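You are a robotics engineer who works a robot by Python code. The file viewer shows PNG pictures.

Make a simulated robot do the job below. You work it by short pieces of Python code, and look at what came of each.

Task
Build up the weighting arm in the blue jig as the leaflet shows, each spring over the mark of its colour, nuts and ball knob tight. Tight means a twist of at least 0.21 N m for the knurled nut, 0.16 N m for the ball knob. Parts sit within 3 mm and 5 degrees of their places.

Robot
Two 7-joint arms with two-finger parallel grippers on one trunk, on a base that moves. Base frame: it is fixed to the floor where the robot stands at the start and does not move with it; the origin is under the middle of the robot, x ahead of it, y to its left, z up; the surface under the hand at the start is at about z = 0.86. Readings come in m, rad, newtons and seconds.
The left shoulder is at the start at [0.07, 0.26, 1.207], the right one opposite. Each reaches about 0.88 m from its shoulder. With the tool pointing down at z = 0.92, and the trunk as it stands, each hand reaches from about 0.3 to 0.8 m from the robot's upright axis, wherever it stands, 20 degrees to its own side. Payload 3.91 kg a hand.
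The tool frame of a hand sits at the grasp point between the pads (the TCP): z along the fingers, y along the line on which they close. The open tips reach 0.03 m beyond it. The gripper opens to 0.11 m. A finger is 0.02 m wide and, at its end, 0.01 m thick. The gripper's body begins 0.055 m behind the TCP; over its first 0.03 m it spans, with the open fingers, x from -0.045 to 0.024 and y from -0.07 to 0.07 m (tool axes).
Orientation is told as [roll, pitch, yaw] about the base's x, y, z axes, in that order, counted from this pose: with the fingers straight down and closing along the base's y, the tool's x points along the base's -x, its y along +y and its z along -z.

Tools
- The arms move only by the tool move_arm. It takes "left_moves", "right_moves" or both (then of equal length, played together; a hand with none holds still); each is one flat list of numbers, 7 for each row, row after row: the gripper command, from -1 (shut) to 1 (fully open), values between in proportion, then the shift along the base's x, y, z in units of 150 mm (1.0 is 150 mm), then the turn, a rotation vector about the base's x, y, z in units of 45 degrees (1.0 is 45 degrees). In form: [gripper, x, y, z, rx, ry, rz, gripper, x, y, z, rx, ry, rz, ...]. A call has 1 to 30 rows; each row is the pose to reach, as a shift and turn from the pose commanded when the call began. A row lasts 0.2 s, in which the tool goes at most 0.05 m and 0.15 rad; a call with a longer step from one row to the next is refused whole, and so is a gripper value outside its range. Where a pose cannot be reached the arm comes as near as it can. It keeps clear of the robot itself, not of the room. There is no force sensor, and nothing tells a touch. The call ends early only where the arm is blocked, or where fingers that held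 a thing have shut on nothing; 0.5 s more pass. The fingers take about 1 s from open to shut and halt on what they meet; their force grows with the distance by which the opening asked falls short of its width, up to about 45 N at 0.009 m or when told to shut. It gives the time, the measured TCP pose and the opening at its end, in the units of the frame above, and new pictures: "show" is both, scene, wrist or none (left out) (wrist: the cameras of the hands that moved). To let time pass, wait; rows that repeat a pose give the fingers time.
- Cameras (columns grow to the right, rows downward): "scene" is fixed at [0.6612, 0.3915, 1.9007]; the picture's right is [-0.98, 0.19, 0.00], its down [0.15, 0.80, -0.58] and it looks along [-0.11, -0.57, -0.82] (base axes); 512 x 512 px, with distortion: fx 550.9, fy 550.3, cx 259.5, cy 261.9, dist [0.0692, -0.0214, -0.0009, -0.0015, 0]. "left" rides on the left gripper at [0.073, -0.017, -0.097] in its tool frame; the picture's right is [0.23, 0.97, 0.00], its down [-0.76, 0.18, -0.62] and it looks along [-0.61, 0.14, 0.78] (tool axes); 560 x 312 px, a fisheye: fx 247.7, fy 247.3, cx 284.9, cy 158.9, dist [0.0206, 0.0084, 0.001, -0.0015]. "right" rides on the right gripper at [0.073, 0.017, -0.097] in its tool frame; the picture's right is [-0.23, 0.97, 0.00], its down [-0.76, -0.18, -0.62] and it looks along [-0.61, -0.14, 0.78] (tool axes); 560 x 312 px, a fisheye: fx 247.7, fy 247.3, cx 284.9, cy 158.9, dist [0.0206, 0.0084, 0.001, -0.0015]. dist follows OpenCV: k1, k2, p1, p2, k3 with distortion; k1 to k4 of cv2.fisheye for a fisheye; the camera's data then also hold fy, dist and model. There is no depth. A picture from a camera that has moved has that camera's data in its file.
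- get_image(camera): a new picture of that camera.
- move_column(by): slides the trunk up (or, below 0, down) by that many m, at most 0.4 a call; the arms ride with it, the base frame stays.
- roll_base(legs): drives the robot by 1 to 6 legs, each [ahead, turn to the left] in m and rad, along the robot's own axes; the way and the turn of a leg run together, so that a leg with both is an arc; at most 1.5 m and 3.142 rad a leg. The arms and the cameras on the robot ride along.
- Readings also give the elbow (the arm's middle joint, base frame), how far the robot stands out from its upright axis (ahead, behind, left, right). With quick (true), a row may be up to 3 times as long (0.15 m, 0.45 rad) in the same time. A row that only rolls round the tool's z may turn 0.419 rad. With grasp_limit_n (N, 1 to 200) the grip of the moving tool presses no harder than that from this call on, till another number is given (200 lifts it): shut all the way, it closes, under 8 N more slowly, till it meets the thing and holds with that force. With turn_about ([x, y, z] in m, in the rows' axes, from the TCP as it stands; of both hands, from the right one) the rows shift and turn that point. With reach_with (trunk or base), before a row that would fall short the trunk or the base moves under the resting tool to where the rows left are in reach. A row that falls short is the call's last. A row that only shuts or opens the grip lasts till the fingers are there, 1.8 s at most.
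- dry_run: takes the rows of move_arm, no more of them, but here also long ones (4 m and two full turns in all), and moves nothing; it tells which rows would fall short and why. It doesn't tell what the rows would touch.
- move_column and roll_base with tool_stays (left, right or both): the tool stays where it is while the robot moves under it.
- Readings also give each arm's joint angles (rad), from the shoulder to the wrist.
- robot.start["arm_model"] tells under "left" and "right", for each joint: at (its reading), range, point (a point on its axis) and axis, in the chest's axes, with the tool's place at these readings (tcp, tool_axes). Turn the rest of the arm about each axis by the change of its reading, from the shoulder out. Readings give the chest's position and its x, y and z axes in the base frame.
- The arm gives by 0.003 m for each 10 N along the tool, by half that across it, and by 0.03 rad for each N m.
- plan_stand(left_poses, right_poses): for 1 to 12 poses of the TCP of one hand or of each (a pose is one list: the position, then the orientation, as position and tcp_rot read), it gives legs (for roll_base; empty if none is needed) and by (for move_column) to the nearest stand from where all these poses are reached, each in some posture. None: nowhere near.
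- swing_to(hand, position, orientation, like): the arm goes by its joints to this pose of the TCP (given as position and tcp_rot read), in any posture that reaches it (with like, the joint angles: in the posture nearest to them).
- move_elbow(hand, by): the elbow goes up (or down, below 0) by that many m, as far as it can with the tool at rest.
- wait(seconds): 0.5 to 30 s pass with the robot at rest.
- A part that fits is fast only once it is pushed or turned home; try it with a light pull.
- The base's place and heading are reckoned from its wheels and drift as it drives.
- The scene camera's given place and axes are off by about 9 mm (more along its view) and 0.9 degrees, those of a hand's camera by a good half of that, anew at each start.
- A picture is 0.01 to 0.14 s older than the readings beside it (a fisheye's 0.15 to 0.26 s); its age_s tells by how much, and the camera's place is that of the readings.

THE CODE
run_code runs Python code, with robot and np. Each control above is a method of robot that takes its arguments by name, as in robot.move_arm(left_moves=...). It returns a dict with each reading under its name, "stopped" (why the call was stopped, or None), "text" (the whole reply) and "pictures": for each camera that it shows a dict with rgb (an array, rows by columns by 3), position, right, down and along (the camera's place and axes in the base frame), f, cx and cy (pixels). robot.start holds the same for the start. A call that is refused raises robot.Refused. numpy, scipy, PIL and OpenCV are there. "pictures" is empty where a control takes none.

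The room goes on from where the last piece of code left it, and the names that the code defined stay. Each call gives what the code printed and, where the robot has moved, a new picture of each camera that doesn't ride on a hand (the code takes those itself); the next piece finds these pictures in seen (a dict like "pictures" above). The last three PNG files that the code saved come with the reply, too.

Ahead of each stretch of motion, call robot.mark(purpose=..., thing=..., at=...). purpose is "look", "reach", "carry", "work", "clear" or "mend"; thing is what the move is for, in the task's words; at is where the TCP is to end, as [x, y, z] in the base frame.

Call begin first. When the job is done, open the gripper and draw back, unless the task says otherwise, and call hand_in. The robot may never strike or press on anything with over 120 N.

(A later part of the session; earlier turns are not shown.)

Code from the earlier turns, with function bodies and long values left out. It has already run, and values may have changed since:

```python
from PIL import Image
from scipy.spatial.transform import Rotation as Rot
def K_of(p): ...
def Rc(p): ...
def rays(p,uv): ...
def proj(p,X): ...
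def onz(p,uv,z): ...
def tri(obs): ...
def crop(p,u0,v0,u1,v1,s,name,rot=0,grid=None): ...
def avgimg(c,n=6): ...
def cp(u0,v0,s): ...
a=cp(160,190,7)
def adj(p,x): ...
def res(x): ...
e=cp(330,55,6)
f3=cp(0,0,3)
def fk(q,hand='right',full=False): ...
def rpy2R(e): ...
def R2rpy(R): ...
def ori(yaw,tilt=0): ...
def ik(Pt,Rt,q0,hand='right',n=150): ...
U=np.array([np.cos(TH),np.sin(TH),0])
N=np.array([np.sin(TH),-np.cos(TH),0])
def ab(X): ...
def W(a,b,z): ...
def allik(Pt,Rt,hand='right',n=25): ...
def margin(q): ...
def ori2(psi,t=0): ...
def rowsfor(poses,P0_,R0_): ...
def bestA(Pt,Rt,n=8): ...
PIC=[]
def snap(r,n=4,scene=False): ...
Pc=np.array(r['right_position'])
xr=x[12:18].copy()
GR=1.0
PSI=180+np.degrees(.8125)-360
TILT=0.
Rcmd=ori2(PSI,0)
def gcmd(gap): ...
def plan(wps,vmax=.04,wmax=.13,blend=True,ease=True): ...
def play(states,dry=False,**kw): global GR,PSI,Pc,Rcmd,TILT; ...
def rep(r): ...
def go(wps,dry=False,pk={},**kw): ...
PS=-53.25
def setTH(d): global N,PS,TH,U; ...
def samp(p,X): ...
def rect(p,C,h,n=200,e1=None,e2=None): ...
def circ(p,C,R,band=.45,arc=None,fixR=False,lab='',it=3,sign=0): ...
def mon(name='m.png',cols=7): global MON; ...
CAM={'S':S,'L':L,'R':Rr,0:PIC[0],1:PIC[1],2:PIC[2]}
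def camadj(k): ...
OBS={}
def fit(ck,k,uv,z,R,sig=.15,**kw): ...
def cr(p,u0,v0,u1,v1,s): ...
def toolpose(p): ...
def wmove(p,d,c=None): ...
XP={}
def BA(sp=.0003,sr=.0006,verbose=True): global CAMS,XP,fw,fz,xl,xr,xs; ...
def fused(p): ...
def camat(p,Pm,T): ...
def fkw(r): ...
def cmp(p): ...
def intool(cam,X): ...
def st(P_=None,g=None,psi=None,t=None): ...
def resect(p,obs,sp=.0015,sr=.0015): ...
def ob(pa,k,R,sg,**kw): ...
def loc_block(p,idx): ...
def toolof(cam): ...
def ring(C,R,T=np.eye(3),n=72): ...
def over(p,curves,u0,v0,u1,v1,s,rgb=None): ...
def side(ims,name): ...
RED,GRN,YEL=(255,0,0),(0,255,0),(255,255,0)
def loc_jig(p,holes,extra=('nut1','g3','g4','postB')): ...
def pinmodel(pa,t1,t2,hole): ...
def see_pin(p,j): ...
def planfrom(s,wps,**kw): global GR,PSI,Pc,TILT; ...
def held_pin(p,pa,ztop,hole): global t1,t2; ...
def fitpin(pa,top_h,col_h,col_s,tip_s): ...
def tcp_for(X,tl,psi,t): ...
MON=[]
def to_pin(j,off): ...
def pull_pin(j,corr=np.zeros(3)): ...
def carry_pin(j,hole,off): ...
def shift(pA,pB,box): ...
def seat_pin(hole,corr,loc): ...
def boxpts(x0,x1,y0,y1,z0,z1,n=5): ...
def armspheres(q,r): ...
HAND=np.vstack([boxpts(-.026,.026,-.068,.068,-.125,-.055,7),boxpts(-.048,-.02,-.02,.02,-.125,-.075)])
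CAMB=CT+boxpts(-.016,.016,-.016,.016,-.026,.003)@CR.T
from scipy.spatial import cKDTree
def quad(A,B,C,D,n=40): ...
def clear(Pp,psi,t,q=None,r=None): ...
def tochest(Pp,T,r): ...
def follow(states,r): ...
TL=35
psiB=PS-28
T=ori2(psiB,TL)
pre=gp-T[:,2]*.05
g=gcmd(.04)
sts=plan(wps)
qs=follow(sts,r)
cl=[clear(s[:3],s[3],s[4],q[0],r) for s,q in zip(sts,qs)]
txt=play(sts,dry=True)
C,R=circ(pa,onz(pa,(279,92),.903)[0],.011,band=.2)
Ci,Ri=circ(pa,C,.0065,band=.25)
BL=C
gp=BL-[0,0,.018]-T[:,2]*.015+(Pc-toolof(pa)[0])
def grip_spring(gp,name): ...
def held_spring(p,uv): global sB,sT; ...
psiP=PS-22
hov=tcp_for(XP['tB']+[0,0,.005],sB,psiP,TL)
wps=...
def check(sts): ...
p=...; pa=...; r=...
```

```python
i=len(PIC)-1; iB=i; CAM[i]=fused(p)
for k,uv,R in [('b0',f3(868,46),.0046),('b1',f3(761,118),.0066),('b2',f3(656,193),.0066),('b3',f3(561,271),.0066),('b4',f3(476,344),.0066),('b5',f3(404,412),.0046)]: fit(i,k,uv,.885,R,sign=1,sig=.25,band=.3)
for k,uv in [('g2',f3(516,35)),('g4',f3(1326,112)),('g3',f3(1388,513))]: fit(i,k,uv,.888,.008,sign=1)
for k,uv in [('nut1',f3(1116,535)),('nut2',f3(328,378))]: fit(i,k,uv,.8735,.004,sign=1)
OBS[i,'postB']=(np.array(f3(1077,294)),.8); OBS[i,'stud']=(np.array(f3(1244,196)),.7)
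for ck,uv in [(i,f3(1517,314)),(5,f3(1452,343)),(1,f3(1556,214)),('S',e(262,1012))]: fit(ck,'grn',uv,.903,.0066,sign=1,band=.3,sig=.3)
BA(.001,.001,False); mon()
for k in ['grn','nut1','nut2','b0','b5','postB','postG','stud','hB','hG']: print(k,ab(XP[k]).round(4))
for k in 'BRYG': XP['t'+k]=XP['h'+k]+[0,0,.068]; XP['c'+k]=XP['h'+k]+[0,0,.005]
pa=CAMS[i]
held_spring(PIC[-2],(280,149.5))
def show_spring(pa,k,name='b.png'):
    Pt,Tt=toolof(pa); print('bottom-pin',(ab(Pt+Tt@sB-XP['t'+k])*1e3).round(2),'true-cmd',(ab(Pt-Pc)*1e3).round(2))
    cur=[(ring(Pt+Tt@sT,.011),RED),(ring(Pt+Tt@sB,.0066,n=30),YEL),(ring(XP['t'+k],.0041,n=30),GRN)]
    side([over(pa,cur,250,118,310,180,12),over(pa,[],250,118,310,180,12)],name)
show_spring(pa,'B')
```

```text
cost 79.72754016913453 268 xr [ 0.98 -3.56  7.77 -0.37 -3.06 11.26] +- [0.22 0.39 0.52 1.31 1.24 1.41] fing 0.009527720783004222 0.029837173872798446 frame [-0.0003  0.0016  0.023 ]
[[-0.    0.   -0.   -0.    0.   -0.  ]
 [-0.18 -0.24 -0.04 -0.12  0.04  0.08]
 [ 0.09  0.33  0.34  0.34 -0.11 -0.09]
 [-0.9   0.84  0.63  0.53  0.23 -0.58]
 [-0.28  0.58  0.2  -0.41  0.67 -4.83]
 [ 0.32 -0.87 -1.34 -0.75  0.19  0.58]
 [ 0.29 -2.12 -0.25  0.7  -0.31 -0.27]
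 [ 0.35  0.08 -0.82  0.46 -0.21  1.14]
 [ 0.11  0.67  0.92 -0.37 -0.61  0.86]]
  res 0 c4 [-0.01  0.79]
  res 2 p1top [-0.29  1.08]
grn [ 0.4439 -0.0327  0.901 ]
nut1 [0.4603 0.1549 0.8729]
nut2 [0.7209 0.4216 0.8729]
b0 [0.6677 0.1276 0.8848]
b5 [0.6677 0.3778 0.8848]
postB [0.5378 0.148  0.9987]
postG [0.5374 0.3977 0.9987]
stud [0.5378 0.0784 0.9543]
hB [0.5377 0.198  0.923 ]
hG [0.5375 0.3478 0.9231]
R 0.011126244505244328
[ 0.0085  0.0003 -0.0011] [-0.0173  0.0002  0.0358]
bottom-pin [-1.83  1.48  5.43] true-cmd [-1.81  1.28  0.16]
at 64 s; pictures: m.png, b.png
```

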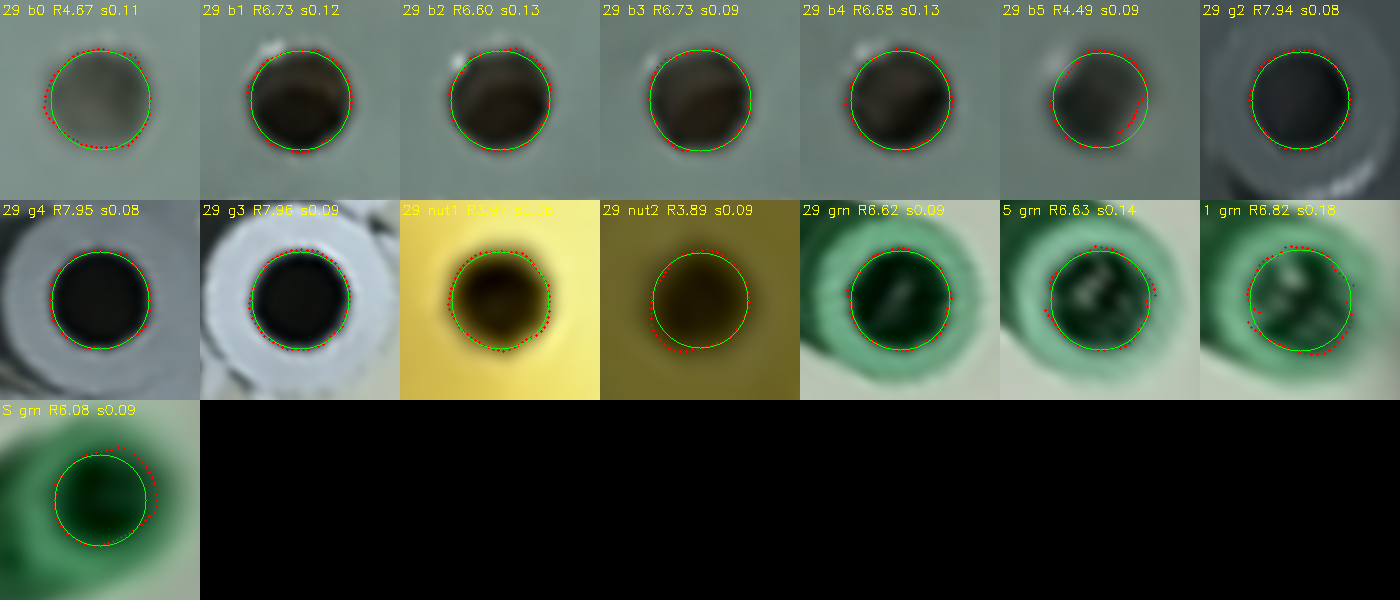

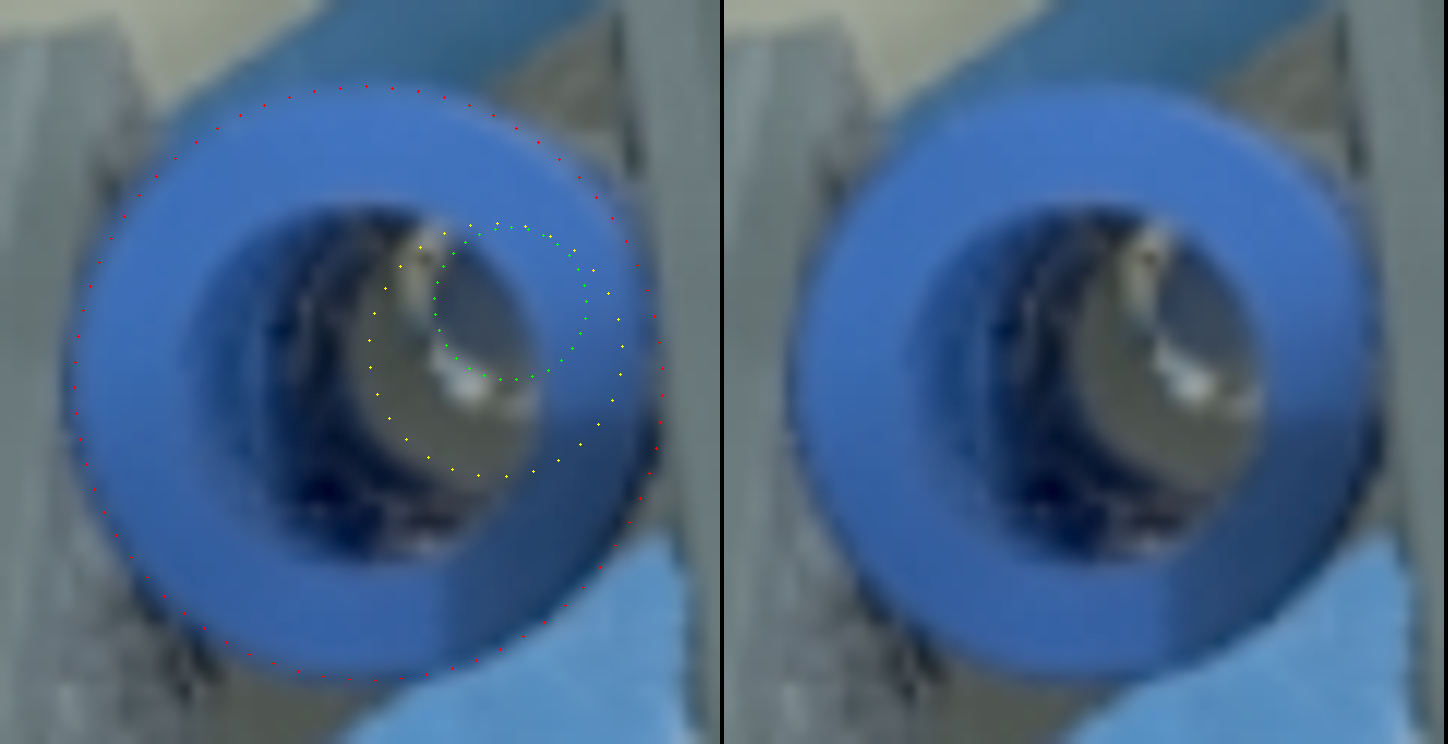

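```python
RRS={'nut1':(.004,.25,dict(sign=1)),'nut2':(.004,.3,dict(sign=1)),'b0':(.0046,.3,dict(sign=1,band=.35)),'b5':(.0046,.3,dict(sign=1,band=.35))}
for k in ['g1','g2','g3','g4']: RRS[k]=(.008,.2,dict(sign=1))
for k in ['b1','b2','b3','b4']: RRS[k]=(.0066,.25,dict(sign=1,band=.35))
def loc(p,ks,pa=None,sp=.0015,sr=.0015):
    pa=adj(fused(p),xr) if pa is None else pa; n=len(MON)
    for it in range(2):
        del MON[n:]
        pa=resect(p,[ob(pa,k,RRS[k][0],RRS[k][1],**RRS[k][2]) for k in ks],sp,sr)
    return pa
def seat_spring(k,corr,h0):
    pA=PIC[-1]; Ptop=Pc.copy()
    r=go([(Pc+corr+[0,0,-.002],PSI,TILT,-1,.004),(Pc+corr+[0,0,-h0-.012],PSI,TILT,-1,.006)],grasp_limit_n=10); p=snap(r)
    lag=r['right_position'][2]-Pc[2]; sh,q=shift(pA,p,(254,122,280,178)); print('lag',lag,'slip',sh,q)
    ims=[over(p,[],245,113,315,185,8)]
    pa=adj(fused(p),xr); Pt,Tt=toolof(pa); C,R=circ(pa,Pt+Tt@sT,.0111,band=.15); MON.clear(); print('R',R)
    ok=lag<.0035 and np.abs(sh).max()<2 and R<.0114
    if ok:
        tgt=Ptop+corr+[0,0,-h0-.0615]
        r=play(plan([(tgt,PSI,TILT,-1,.011)])+[st(tgt),st(tgt,gcmd(.036))]); p=snap(r,scene=True)
        ims+=[over(p,[],245,113,315,185,8)]
    side(ims,'b.png'); return ok,r
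ok,r=seat_spring('B',W(.0016,-.0018,0),.0054)
crop(PIC[-1],0,0,560,312,2,'a.png')
```

```text
t 65.3 cmd ab [0.5335 0.199  1.0181] psi -74.0 tilt 35.0 err ab mm [-2.   0.6  0.8] mrad [-1.9 -0.4 -3.3] gap 0.022 q [-0.19, 2.258, -0.48, 2.484, -1.223, -0.162, 1.384] cz 1.2082
lag 0.0007901653058961511 slip [0. 0.] 0.9904448390007019
R 0.011083345728626839
t 67.1 cmd ab [0.5335 0.199  0.9686] psi -74.0 tilt 35.0 err ab mm [-0.5 -0.2  1.6] mrad [-2.3  3.  -4.5] gap 0.0358 q [-0.407, 2.197, -0.445, 2.442, -1.148, -0.297, 1.443] cz 1.2074
at 67 s; pictures: scene, b.png, a.png
```

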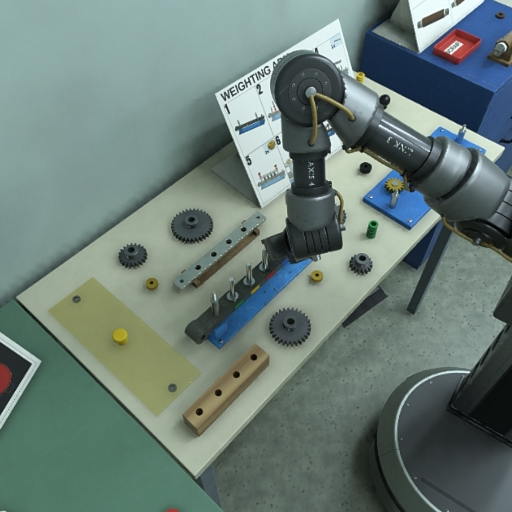

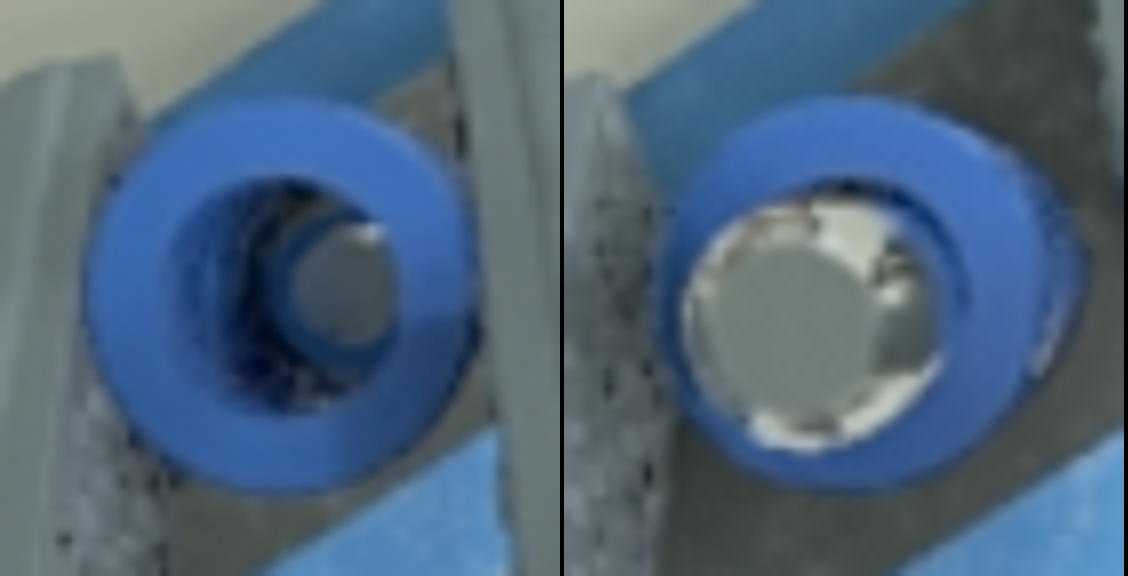

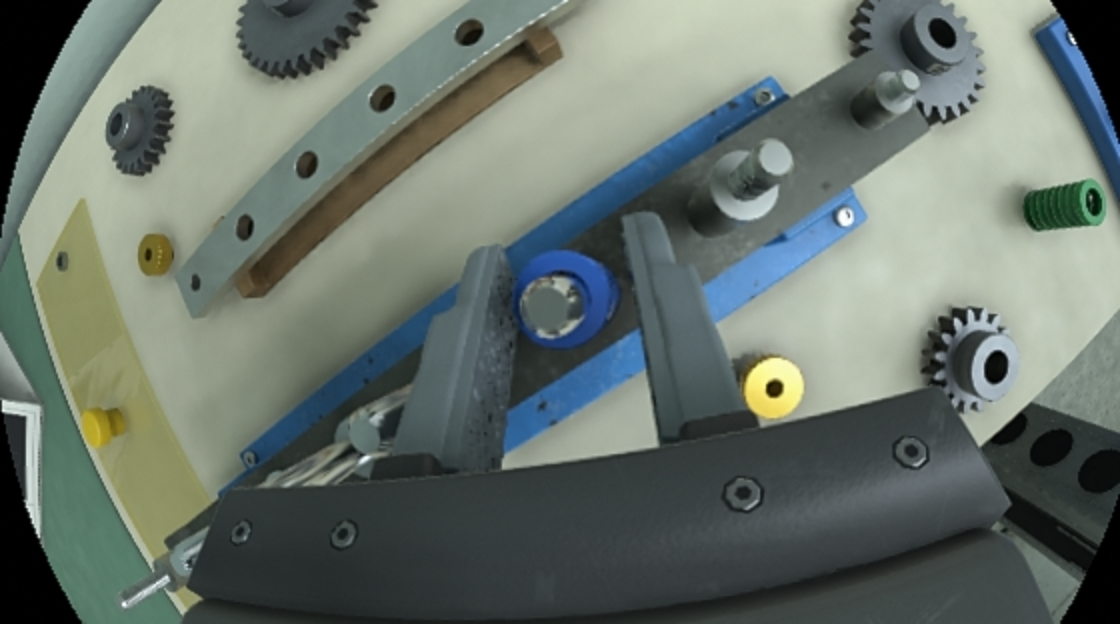

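```python
print('shoulder',ab(np.array(r['chest axes']).T@[.07,-.26,0]+r['chest position']))
GN=XP['grn']
for dz in [.08,.11]:
  for dpsi,t in [(-90,35),(-110,35),(-90,25)]:
    D=np.array([0,0,dz]); T=ori2(PS+dpsi,t); gp=GN-[0,0,.018]-T[:,2]*.015; pre=gp-T[:,2]*.05
    hov=tcp_for(XP['tG']+[0,0,.005],sB,PS-22,t)
    wps=[(Pc+W(-.05,-.05,0),PS-45,t,0),(pre-D,PS+dpsi,t,0),(gp-D,PS+dpsi,t,0),(gp-D+[0,0,.04],PS+dpsi,t,0),(W(.46,.15,1.02)-D,PS-70,t,0),(hov-D+W(-.04,-.03,.015),PS-25,t,0),(hov-D,PS-22,t,0),(hov-D-[0,0,.068],PS-22,t,0)]
    sts=plan(wps); qs=follow(sts,r); print(dz,dpsi,t,len(sts),'maxerr',round(max(q[1] for q in qs),4),'q4max',max(q[0][3] for q in qs).round(2),play(sts,dry=True))
```

```text
shoulder [0.20417337 0.05342578 1.207374  ]
0.08 -90 35 27 maxerr 0.0072 q4max 2.49 right hand would fall short: row 4, 5 (row 4: joint 2, 4 at its end (1 is at the shoulder); short by 0.013 m and 0.07 rad; another posture of the arm reaches the last pose; with reach_with the robot looks for a place from which the rows are in reach)
0.08 -110 35 30 maxerr 0.0057 q4max 2.49 every row is in reach
0.08 -90 25 27 maxerr 0.0109 q4max 2.49 right hand would fall short: row 4, 5, 6, 7, 8 (row 4: joint 2, 4 at its end (1 is at the shoulder); short by 0.009 m and 0.052 rad; another posture of the arm reaches the last pose; with reach_with the robot looks for a place from which the rows are in reach)
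0.11 -90 35 27 maxerr 0.0067 q4max 2.49 right hand would fall short: row 4 (row 4: joint 2, 4 at its end (1 is at the shoulder); short by 0.013 m and 0.07 rad; another posture of the arm reaches the last pose; with reach_with the robot looks for a place from which the rows are in reach)
0.11 -110 35 30 maxerr 0.0054 q4max 2.49 every row is in reach
0.11 -90 25 27 maxerr 0.0085 q4max 2.49 right hand would fall short: row 4, 5, 6 (row 4: joint 2, 4 at its end (1 is at the shoulder); short by 0.008 m and 0.035 rad; another posture of the arm reaches the last pose; with reach_with the robot looks for a place from which the rows are in reach)
at 67 s; pictures: scene
```

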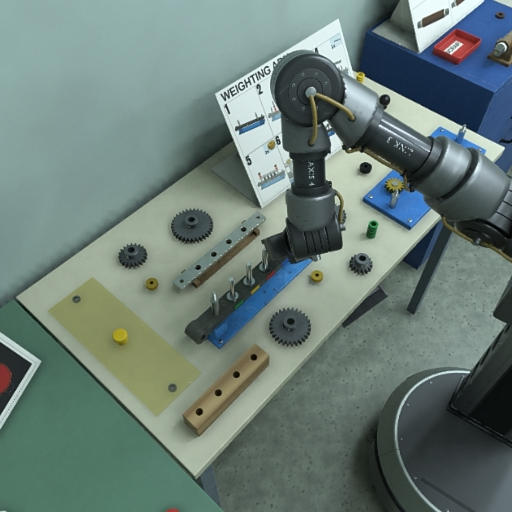

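```python
def cylpts(c_,R,z0,z1):
    return np.vstack([ring(np.array([c_[0],c_[1],z]),R,n=12) for z in np.arange(z0,z1+.004,.004).clip(None,z1)])
def jigcloud():
    X=[quad([.521,.06,.923],[.554,.06,.923],[.554,.48,.93],[.521,.48,.93],60)]
    for k in 'BRYG': X+=[cylpts(ab(XP['h'+k]),.011,.923,.973),cylpts(ab(XP['h'+k]),.006,.973,.991)]
    for k in ['postB','postG']: X+=[cylpts(ab(XP[k]),.008,.923,.999)]
    X+=[cylpts(ab(XP['stud']),.007,.923,.955)]
    for k,R in [('g1',.045),('g2',.05),('g3',.026),('g4',.038)]: X+=[cylpts(ab(XP[k]),.016,.86,.888),cylpts(ab(XP[k]),R,.86,.872)]
    X+=[cylpts([.448,-.112],.008,.86,.94),cylpts([.49,-.14],.025,.86,.895)]
    return cKDTree(np.vstack(X))
JIG=jigcloud()
def fingpts(g):
    h=(g+1)*.0275 if g>-1 else .011
    return np.vstack([boxpts(-.01,.01,*sorted([s*h,s*(h+.01)]),.01,.03,3) for s in (1,-1)]+[boxpts(-.01,.01,*sorted([s*h,s*(h+.016)]),-.055,.012,6) for s in (1,-1)])
def check(sts):
    qs=follow(sts,r); cl=[clear(s[:3],s[3],s[4],q[0],r) for s,q in zip(sts,qs)]
    dense=[a_+(b_-a_)*t for a_,b_ in zip([st()]+sts[:-1],sts) for t in (.33,.66,1)]
    jb=min(JIG.query(ab(s[:3]+np.vstack([HAND,CAMB])@ori2(s[3],s[4]).T))[0].min() for s in dense); jf=min(JIG.query(ab(s[:3]+fingpts(s[5])@ori2(s[3],s[4]).T))[0].min() for s in dense)
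    print({k:min(c_[k] for c_ in cl) for k in cl[0]},'jig body %.3f fingers %.3f'%(jb,jf),'end q',qs[-1][0].round(2),'ikerr',round(max(q[1] for q in qs),4),len(sts)); txt=play(sts,dry=True); print(txt); return 'every row' in txt and jb>.008 and jf>.003
T=ori2(PS-110,35); gp=GN-[0,0,.018]-T[:,2]*.015; pre=gp-T[:,2]*.05
robot.mark(purpose='clear',thing='blue spring',at=(Pc+[0,0,.1]).tolist())
r=robot.move_column(by=.10); Pc=Pc+[0,0,.10]; rep(r)
wps=[(Pc+W(-.04,-.06,-.005),PS-55,35,gcmd(.04)),(pre-T[:,2]*.05,PS-100,35,gcmd(.04)),(pre,PS-110,35,gcmd(.04),.025)]
if check(plan(wps+[(gp,PS-110,35,gcmd(.034))])):
    robot.mark(purpose='reach',thing='green spring',at=gp.tolist())
    r=go(wps); p=snap(r,scene=True); cmp(p); pa=adj(fused(p),xr)
    crop(p,0,0,560,312,3,'a.png',grid=20)
    side([over(pa,[(ring(GN,.011),RED),(ring(GN-[0,0,.045],.011),YEL)],220,60,350,170,6)],'b.png')
```

```text
t 68.9 cmd ab [0.5335 0.199  1.0686] psi -74.0 tilt 35.0 err ab mm [-1.6  2.6 -0.6] mrad [-2.3  3.  -4.5] gap 0.0358 q [-0.415, 2.196, -0.44, 2.44, -1.147, -0.298, 1.445] cz 1.3071
{'leaf': 0.174, 'wall': 0.373, 'cab': 0.5, 'low': 0.925, 'armleaf': 0.218} jig body 0.030 fingers 0.028 end q [-0.29  1.73 -1.25  2.17 -0.54 -0.08  2.27] ikerr 0.0 15
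every row is in reach
t 72.4 cmd ab [0.4566 0.0023 0.9362] psi -162.1 tilt 35.0 err ab mm [-0.3 -0.4  1.2] mrad [-0.8  1.2  3.1] gap 0.0388 q [-0.26, 1.861, -1.197, 2.227, -0.583, 0.021, 2.295] cz 1.3084
   cam [-1.2  0.7  0.5] [0.2 2.  5.6]
   tcp [-0.3 -0.4  1.2] [-0.8  1.2  3.1]
   fk  [-1.8  1.2  1.2] [1.9 1.8 3.3]
at 72 s; pictures: scene, a.png, b.png
```

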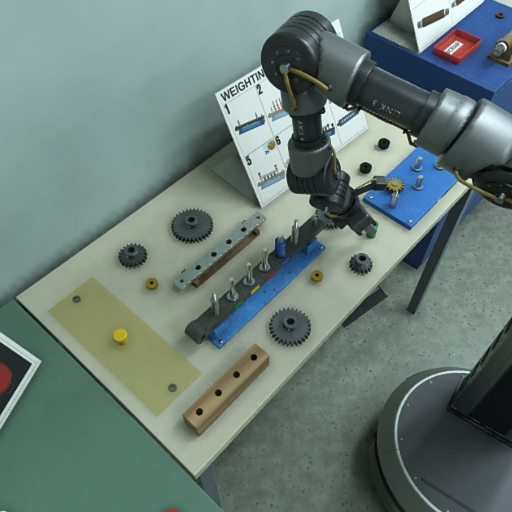

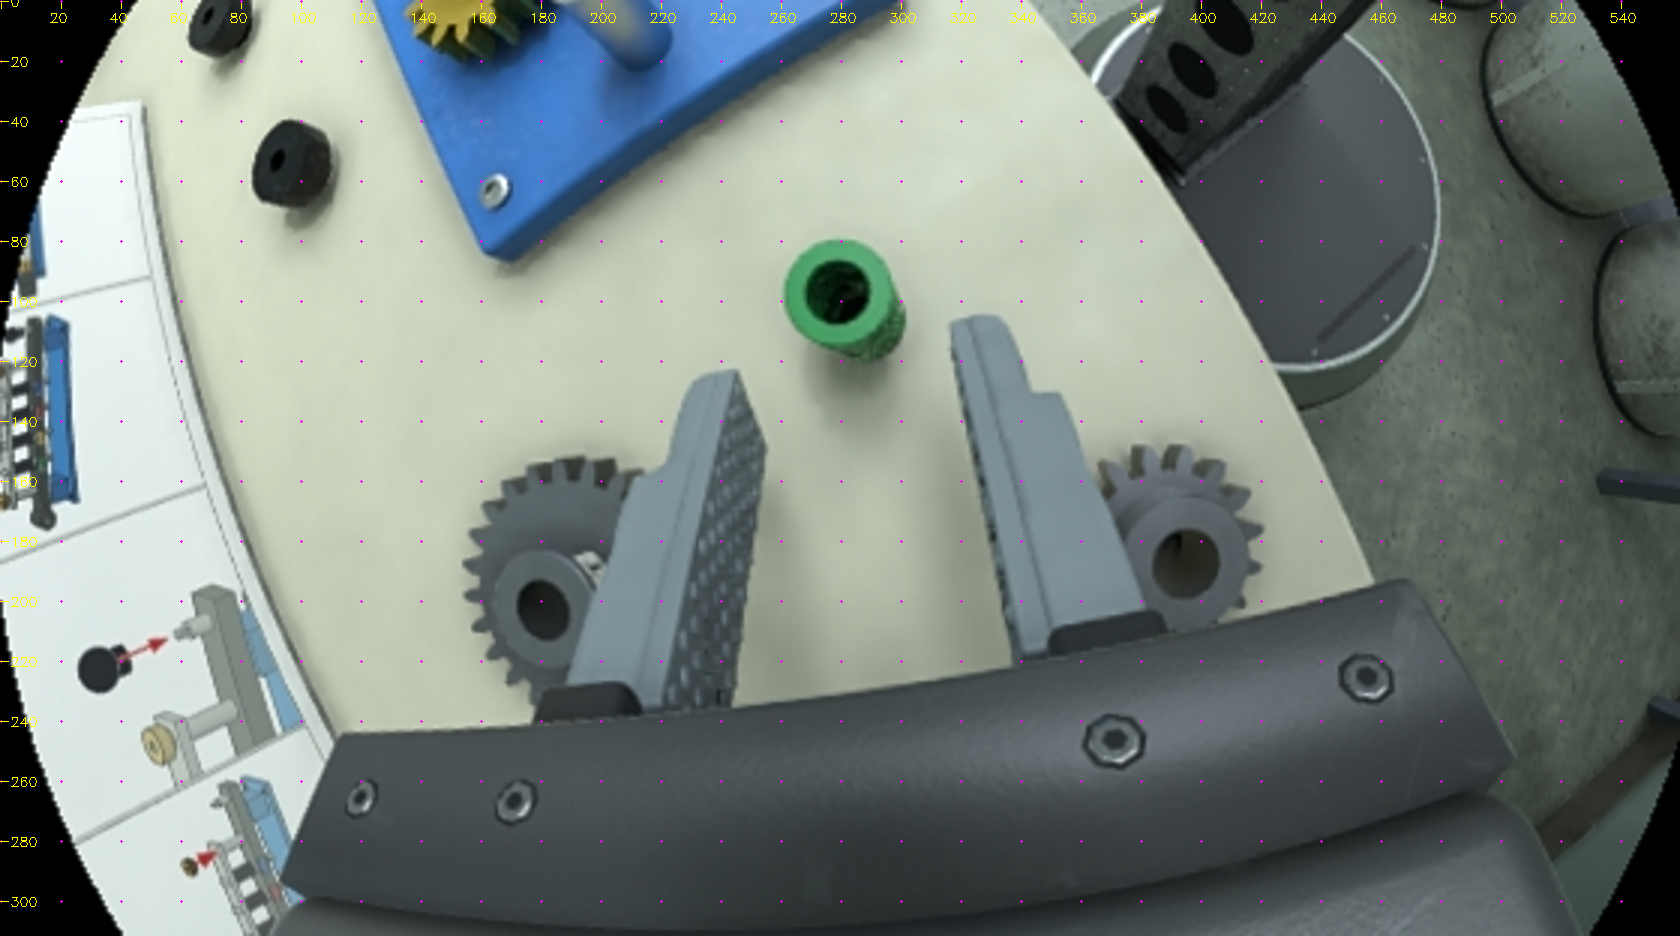

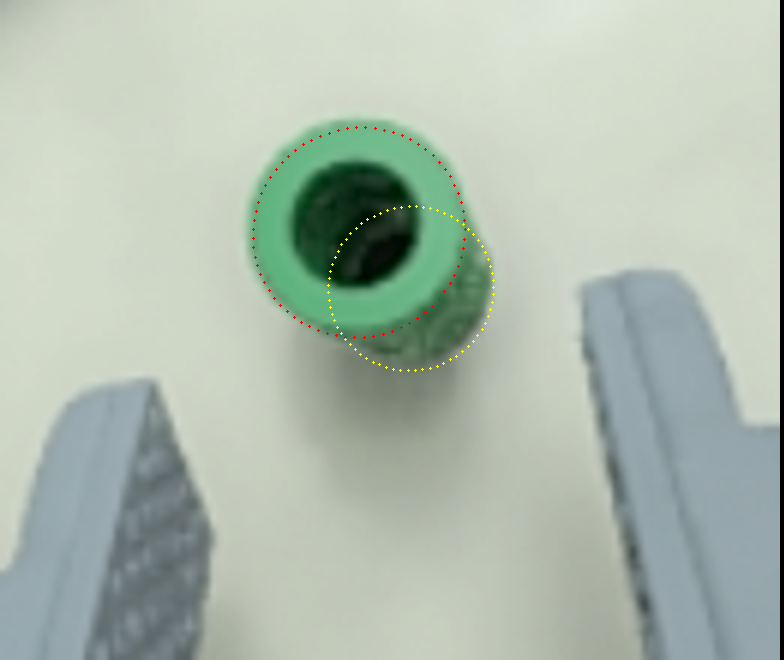

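```python
C,R=circ(pa,GN,.0066,band=.3,sign=1); gp=C-[0,0,.018]-T[:,2]*.015+(Pc-toolof(pa)[0])
p=grip_spring(gp,'green spring'); r=p['r']
def held_spring(p,z=.902):
    global sT,sB
    pa=adj(fused(p),xr); best=None
    C,R=circ(pa,onz(pa,(280,147),z)[0],.0066,band=.45,sign=1,it=4); C,R=circ(pa,C,.011,band=.12); print('R',R,ab(C))
    sT=intool(pa,C); sB=intool(pa,C-[0,0,.045]); print(sT.round(4),sB.round(4)); return abs(R-.011)<.0005
ok=held_spring(p); mon()
psiP=PS-22
hov=tcp_for(XP['tG']+[0,0,.005],sB,psiP,TL)+W(.001,0,0)
wps=[(Pc+W(.002,.004,.04),PSI,TL,-1,.025),(W(.47,.13,1.025),PS-72,TL,-1),(hov+W(-.04,-.03,.018),psiP-3,TL,-1),(hov+[0,0,.014],psiP,TL,-1,.028),(hov,psiP,TL,-1,.008)]
if ok and check(plan(wps+[(hov-[0,0,.067],psiP,TL,-1)])):
    robot.mark(purpose='carry',thing='green spring',at=(hov-[0,0,.067]).tolist())
    r=go(wps); p=snap(r,scene=True); crop(p,0,0,560,312,2,'a.png')
    pa=loc(p,['b4','b5','nut1','nut2']); MON=[]; show_spring(pa,'G')
```

```text
t 74.5 cmd ab [ 0.4472 -0.0256  0.8947] psi -162.1 tilt 35.0 err ab mm [0.1 1.6 0.6] mrad [-1.8  4.2 -6.6] gap 0.022 q [-0.288, 1.731, -1.243, 2.161, -0.546, -0.061, 2.272] cz 1.3084
R 0.011095574190885546 [ 0.44404558 -0.03385114  0.902     ]
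[ 0.0119 -0.0003  0.0002] [-0.014  -0.0004  0.037 ]
{'leaf': 0.177, 'wall': 0.376, 'cab': 0.5, 'low': 0.936, 'armleaf': 0.223} jig body 0.026 fingers 0.000 end q [-1.12  2.19  0.23  1.87 -1.18 -0.16  1.31] ikerr 0.0001 20
every row is in reach
at 75 s; pictures: scene, m.png
```

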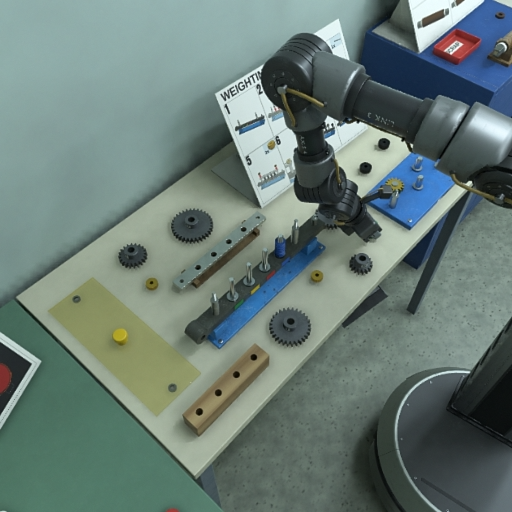

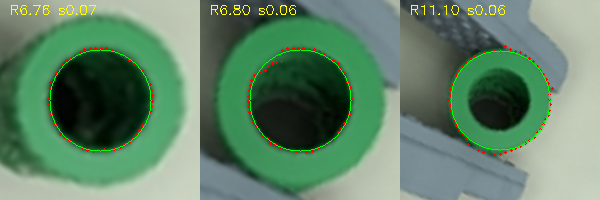

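```python
if check(plan(wps)):
    robot.mark(purpose='carry',thing='green spring',at=(hov-[0,0,.067]).tolist())
    r=go(wps); p=snap(r,scene=True); crop(p,0,0,560,312,2,'a.png')
    pa=loc(p,['b4','b5','nut1','b3']); mon(); show_spring(pa,'G')
```

```text
{'leaf': 0.177, 'wall': 0.376, 'cab': 0.5, 'low': 0.937, 'armleaf': 0.223} jig body 0.026 fingers 0.014 end q [-0.87  2.17  0.18  1.96 -1.31 -0.09  1.28] ikerr 0.0001 18
every row is in reach
t 78.6 cmd ab [0.5293 0.3511 1.0344] psi -74.0 tilt 35.0 err ab mm [-0.4 -0.  -1.7] mrad [ 3.  -1.4 -2.9] gap 0.0216 q [-0.852, 2.274, 0.031, 1.976, -1.147, -0.052, 1.323] cz 1.309
resect cost 0.4 d [-0.44 -0.5  -0.24] [-0.2  0.1  0.4] true-cmd [-0.16 -0.52 -1.15] [ 3.2 -1.4 -2.3]
resect cost 0.4 d [-0.44 -0.5  -0.24] [-0.2  0.1  0.4] true-cmd [-0.16 -0.52 -1.15] [ 3.2 -1.4 -2.3]
bottom-pin [ 0.89 -0.42  3.86] true-cmd [-0.16 -0.52 -1.15]
at 79 s; pictures: scene, a.png, m.png, b.png
```

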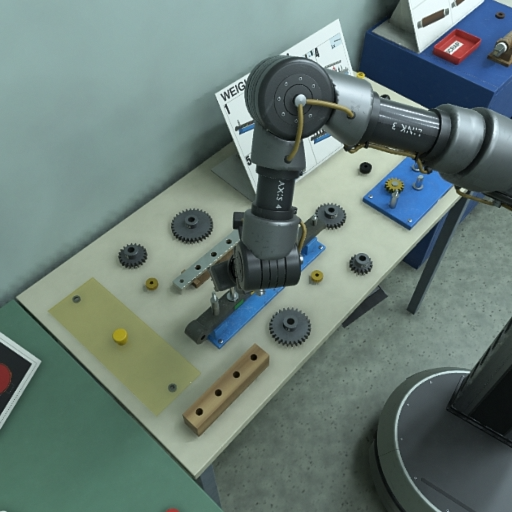

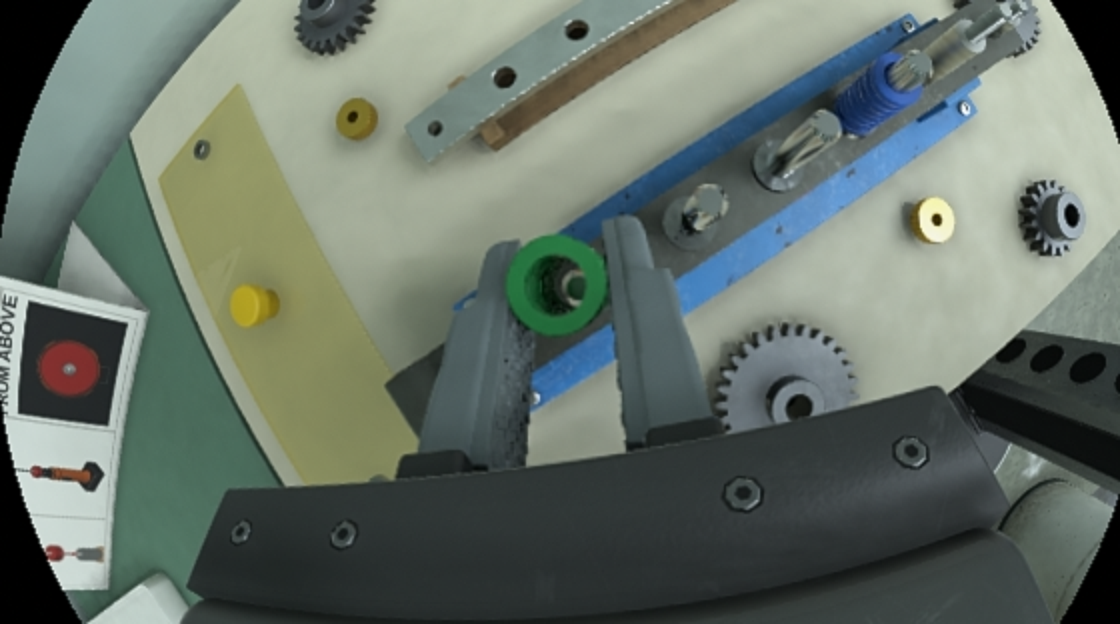

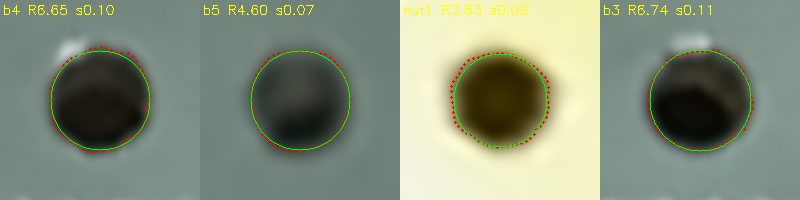

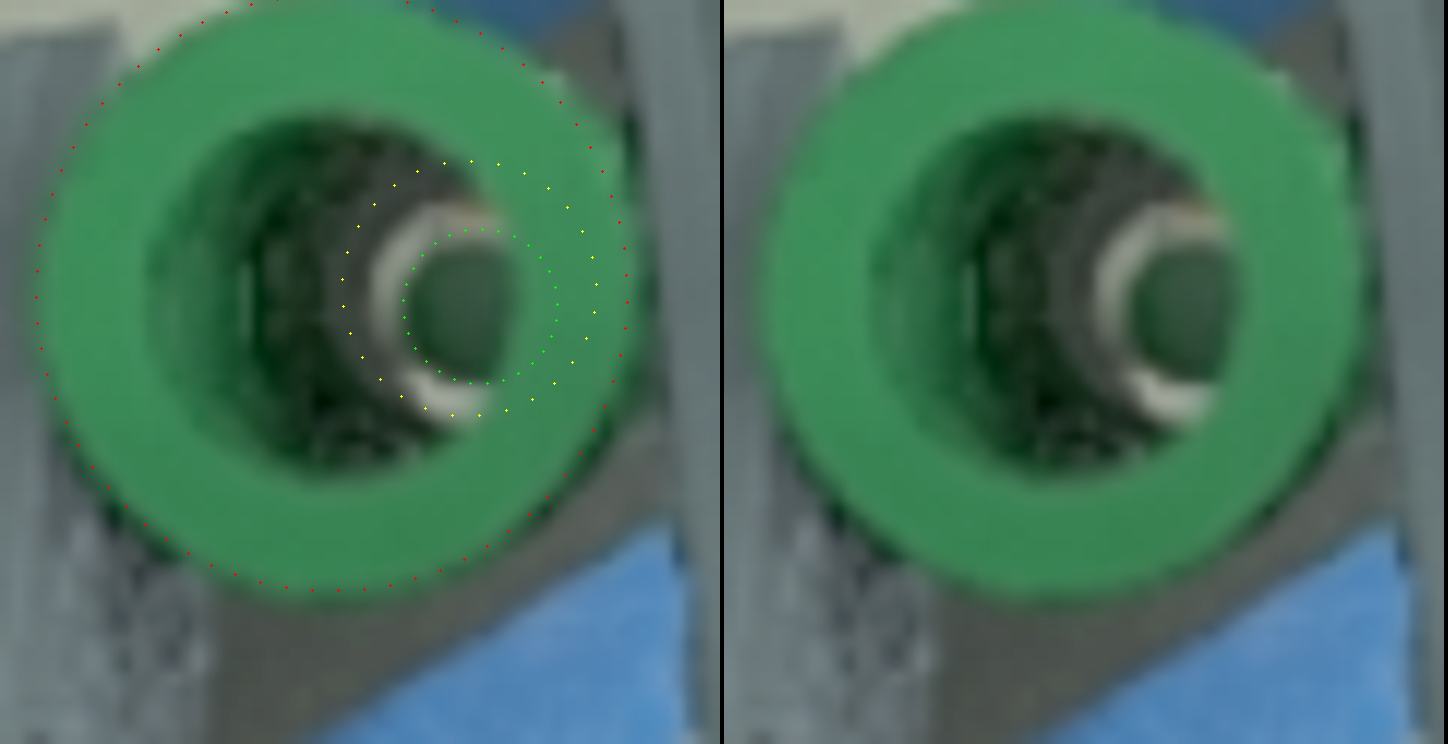

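```python
ok,r=seat_spring('G',W(-.0008,.0002,0),.0048)
crop(PIC[-1],0,0,560,312,2,'a.png')
Sc=CAMS['S']
for nm,uv in [('green',a(552,802)),('yellow',a(667,695)),('red',a(776,595)),('blue',a(878,500))]:
    d=rays(Sc,uv)[0]; t=(.5215-Sc['position']@N)/(d@N); print(nm,ab(Sc['position']+t*d).round(3))
RD=onz(Sc,e(213,208),.902)[0]; YL=onz(Sc,e(183,115),.902)[0]; KN=onz(Sc,e(328,268),.882)[0]
print(ab(RD),ab(YL),ab(KN),ab(onz(Sc,e(318,311),.858)))
print('table right edge',ab(onz(Sc,[e(140,97),e(890,478)],.858)))
for uv in [(365.5,31.5),(357,74),(485,95)]:
    d=rays(Sc,uv)[0]
    print([ab(Sc['position']+(bb-Sc['position']@U)/(d@U)*d).round(3) for bb in (-.535,-.55,-.58,-.62)])
```

```text
t 80.0 cmd ab [0.5285 0.3513 1.0176] psi -74.0 tilt 35.0 err ab mm [-0.3  0.6  0.7] mrad [ 3.  -1.4 -2.9] gap 0.0222 q [-0.913, 2.276, 0.052, 1.957, -1.126, -0.07, 1.335] cz 1.309
lag 0.0007251437953457174 slip [0. 0.] 0.9852119088172913
R 0.011055839386867432
t 81.8 cmd ab [0.5285 0.3513 0.9681] psi -74.0 tilt 35.0 err ab mm [-0.4  1.1  1.6] mrad [ 1.5 -0.7 -4. ] gap 0.0361 q [-1.091, 2.279, 0.105, 1.881, -1.052, -0.115, 1.356] cz 1.309
green [0.522 0.346 0.909]
yellow [0.522 0.295 0.91 ]
red [0.522 0.245 0.91 ]
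blue [0.522 0.196 0.911]
[ 0.75300068 -0.42266263  0.902     ] [ 0.80625258 -0.47062536  0.902     ] [ 0.69877085 -0.44649175  0.882     ] [[ 0.69813398 -0.44521302  0.858     ]]
table right edge [[ 0.86320251 -0.52211094  0.858     ]
 [ 0.43382624 -0.52247491  0.858     ]]
[array([ 0.851, -0.535,  0.986]), array([ 0.86 , -0.55 ,  0.975]), array([ 0.877, -0.58 ,  0.954]), array([ 0.901, -0.62 ,  0.926])]
[array([ 0.854, -0.535,  0.844]), array([ 0.863, -0.55 ,  0.831]), array([ 0.881, -0.58 ,  0.807]), array([ 0.905, -0.62 ,  0.774])]
[array([ 0.461, -0.535,  0.967]), array([ 0.465, -0.55 ,  0.956]), array([ 0.474, -0.58 ,  0.934]), array([ 0.485, -0.62 ,  0.905])]
at 82 s; pictures: scene, b.png, a.png
```

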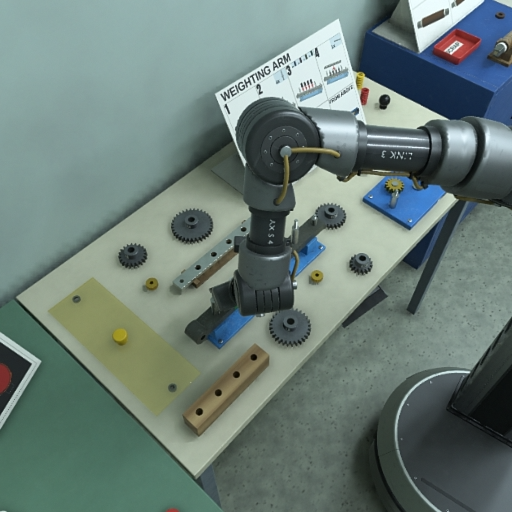

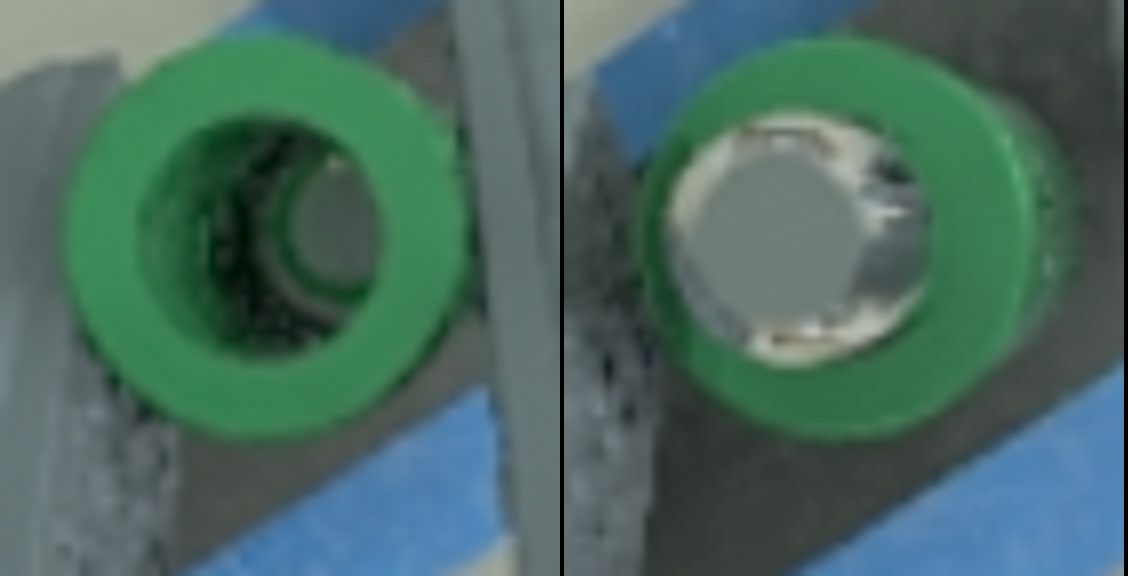

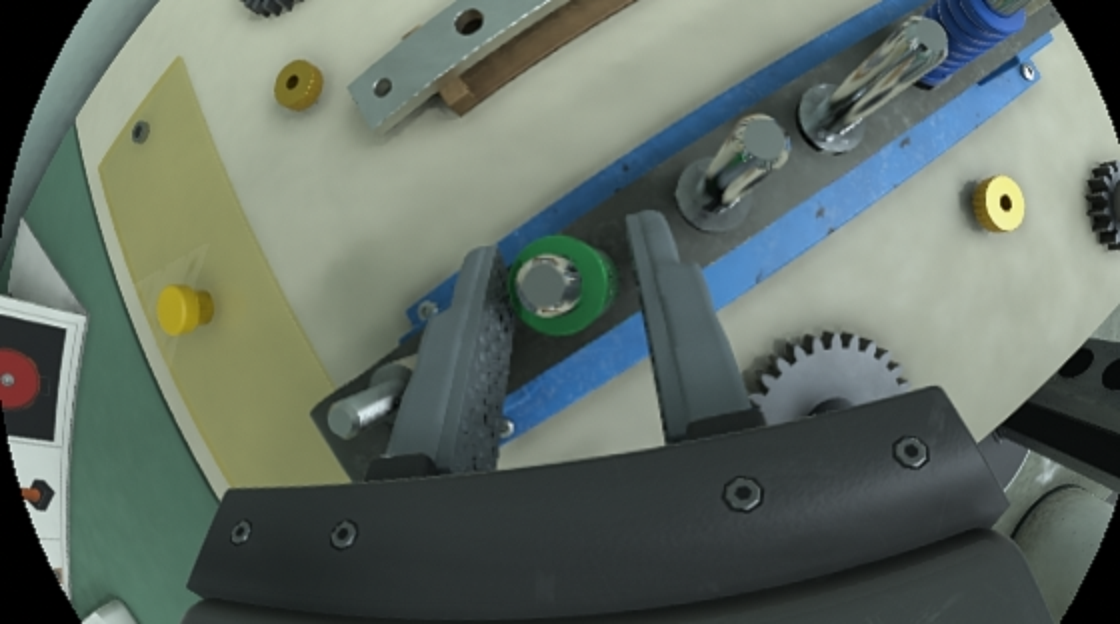

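```python
def emu(sts,dh,dz):
    Bc=np.array(r['chest position'])*[1,1,0]; Rz=Rot.from_euler('z',-dh,degrees=True).as_matrix()
    return [np.r_[Bc+Rz@(s[:3]-Bc)-[0,0,dz],s[3]-dh,s[4:]] for s in sts]
def sgp(top,psi,t): return top-[0,0,.018]-ori2(psi,t)[:,2]*.015
def spring_loop(top,dpsi,k,t=30,dP=25):
    gp=sgp(top,PS+dpsi,t); hv=sgp(XP['t'+k]+[0,0,.05],PS+dP,t); zz=ori2(PS+dpsi,t)[:,2]
    return [(W(.63,.0,1.06),PS+10,t,0),(W(.62,-.30,1.03),PS+dpsi,t,0),(gp-zz*.1,PS+dpsi,t,0),(gp,PS+dpsi,t,0),(gp-zz*.1,PS+dpsi,t,0),(W(.62,-.30,1.03),PS+dpsi,t,0),(W(.63,.0,1.06),PS+10,t,0),(hv+[0,0,.015],PS+dP,t,0),(hv-[0,0,.067],PS+dP,t,0)]
for dh,dz in [(-18,0),(-18,-.1),(-22,0),(-22,-.1)]:
    for nm,w in [('red',spring_loop(RD,10,'R')),('yel',spring_loop(YL,-15,'Y'))]:
        s0=st(Pc+[0,0,.08]); w=[(s[:3],*s[3:]) for s in emu([np.r_[x_[0],x_[1:]] for x_ in w],dh,dz)]
        sts=plan([(Pc+[0,0,.08],PSI,TILT,0)]+w); print(dh,dz,nm,play(sts,dry=True))
print(clear(sgp(RD,PS+10,30),PS+10,30),clear(sgp(RD,PS+20,30),PS+20,30),clear(sgp(YL,PS-15,30),PS-15,30))
```

```text
-18 0 red every row is in reach
-18 0 yel every row is in reach
-18 -0.1 red right hand would fall short: row 9, 10, 11, 12, 13, 14, 15, 16, 17, 18, 19, 20, 21, 22 (row 9: joint 2, 5 at its end (1 is at the shoulder); short by 0.056 m and 0.0 rad; another posture of the arm reaches the last pose; with reach_with the robot looks for a place from which the rows are in reach)
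-18 -0.1 yel right hand would fall short: row 9, 10, 11, 12, 13, 14, 15, 16, 17, 18, 19, 20, 21, 22 (row 9: joint 2, 5 at its end (1 is at the shoulder); short by 0.071 m and 0.087 rad; another posture of the arm reaches the last pose; with reach_with the robot looks for a place from which the rows are in reach)
-22 0 red every row is in reach
-22 0 yel every row is in reach
-22 -0.1 red right hand would fall short: row 10, 11, 12, 13, 14, 15, 16, 17, 18, 19, 20, 21, 22 (row 10: joint 2, 5 at its end (1 is at the shoulder); short by 0.062 m and 0.0 rad; another posture of the arm reaches the last pose; with reach_with the robot looks for a place from which the rows are in reach)
-22 -0.1 yel right hand would fall short: row 10, 11, 12, 13, 14, 15, 16, 17, 18, 19, 20, 21 (row 10: joint 2, 5 at its end (1 is at the shoulder); short by 0.079 m and 0.105 rad; another posture of the arm reaches the last pose; with reach_with the robot looks for a place from which the rows are in reach)
{'leaf': 0.016, 'wall': 0.141, 'cab': 0.039, 'low': 0.932} {'leaf': 0.025, 'wall': 0.137, 'cab': 0.027, 'low': 0.932} {'leaf': 0.041, 'wall': 0.092, 'cab': 0.012, 'low': 0.932}
at 82 s; pictures: scene
```

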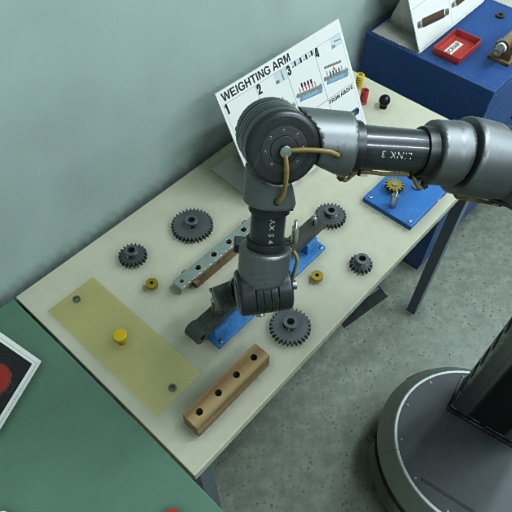

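```python
robot.mark(purpose='clear',thing='green spring',at=(Pc+W(-.005,0,.085)).tolist())
r=go([(Pc+W(-.005,0,.085),PSI,TILT,gcmd(.038),.03)])
def turn(dh):
    global Pc,PSI,Rcmd,r
    A0=np.array(r['chest axes']); c0=np.array(r['chest position'])*[1,1,0]; h0=np.arctan2(A0[0,1]-A0[1,0],A0[0,0]+A0[1,1])
    r=robot.roll_base(legs=[[0,float(np.radians(dh))]])
    A1=np.array(r['chest axes']); h1=np.arctan2(A1[0,1]-A1[1,0],A1[0,0]+A1[1,1]); print(r['stopped'],'heading',np.degrees([h0,h1]),c0,r['chest position'])
    Pc=c0+Rot.from_euler('z',h1-h0).as_matrix()@(Pc-c0); PSI+=np.degrees(h1-h0); Rcmd=ori2(PSI,TILT); rep(r)
robot.mark(purpose='reach',thing='red spring',at=sgp(RD,PS+20,30).tolist())
turn(-20)
p=snap(r,scene=True); cmp(p); pa=adj(fused(p),xr)
ks=['b0','b1','b2','b3','g4','g2']
Image.fromarray(over(pa,[(ring(XP[k],RRS[k][0],n=20),RED) for k in ks],0,0,560,312,3)).save('a.png')
```

```text
t 83.1 cmd ab [0.5235 0.3513 1.0531] psi -74.0 tilt 35.0 err ab mm [-1.8 -0.3  1.1] mrad [ 3.  -1.4 -2.9] gap 0.0361 q [-0.794, 2.29, 0.031, 2.005, -1.182, -0.017, 1.328] cz 1.309
None heading [46.46672382 26.47536644] [-0.0688  0.0005  0.    ] [-0.0688, -0.0014, 1.3089]
t 85.1 cmd ab [0.6279 0.1333 1.0531] psi -94.0 tilt 35.0 err ab mm [-0.3  1.3 -0.2] mrad [ 0.5 -0.6 -5.7] gap 0.0361 q [-0.796, 2.292, 0.033, 2.005, -1.183, -0.017, 1.33] cz 1.3089
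   cam [-0.8  0.7 -0.3] [-0.3 -1.2 -4.7]
   tcp [-0.3  1.3 -0.2] [ 0.5 -0.6 -5.7]
   fk  [-0.1  1.3  1.7] [ 1.4 -2.4 -3.8]
at 85 s; pictures: scene, a.png
```

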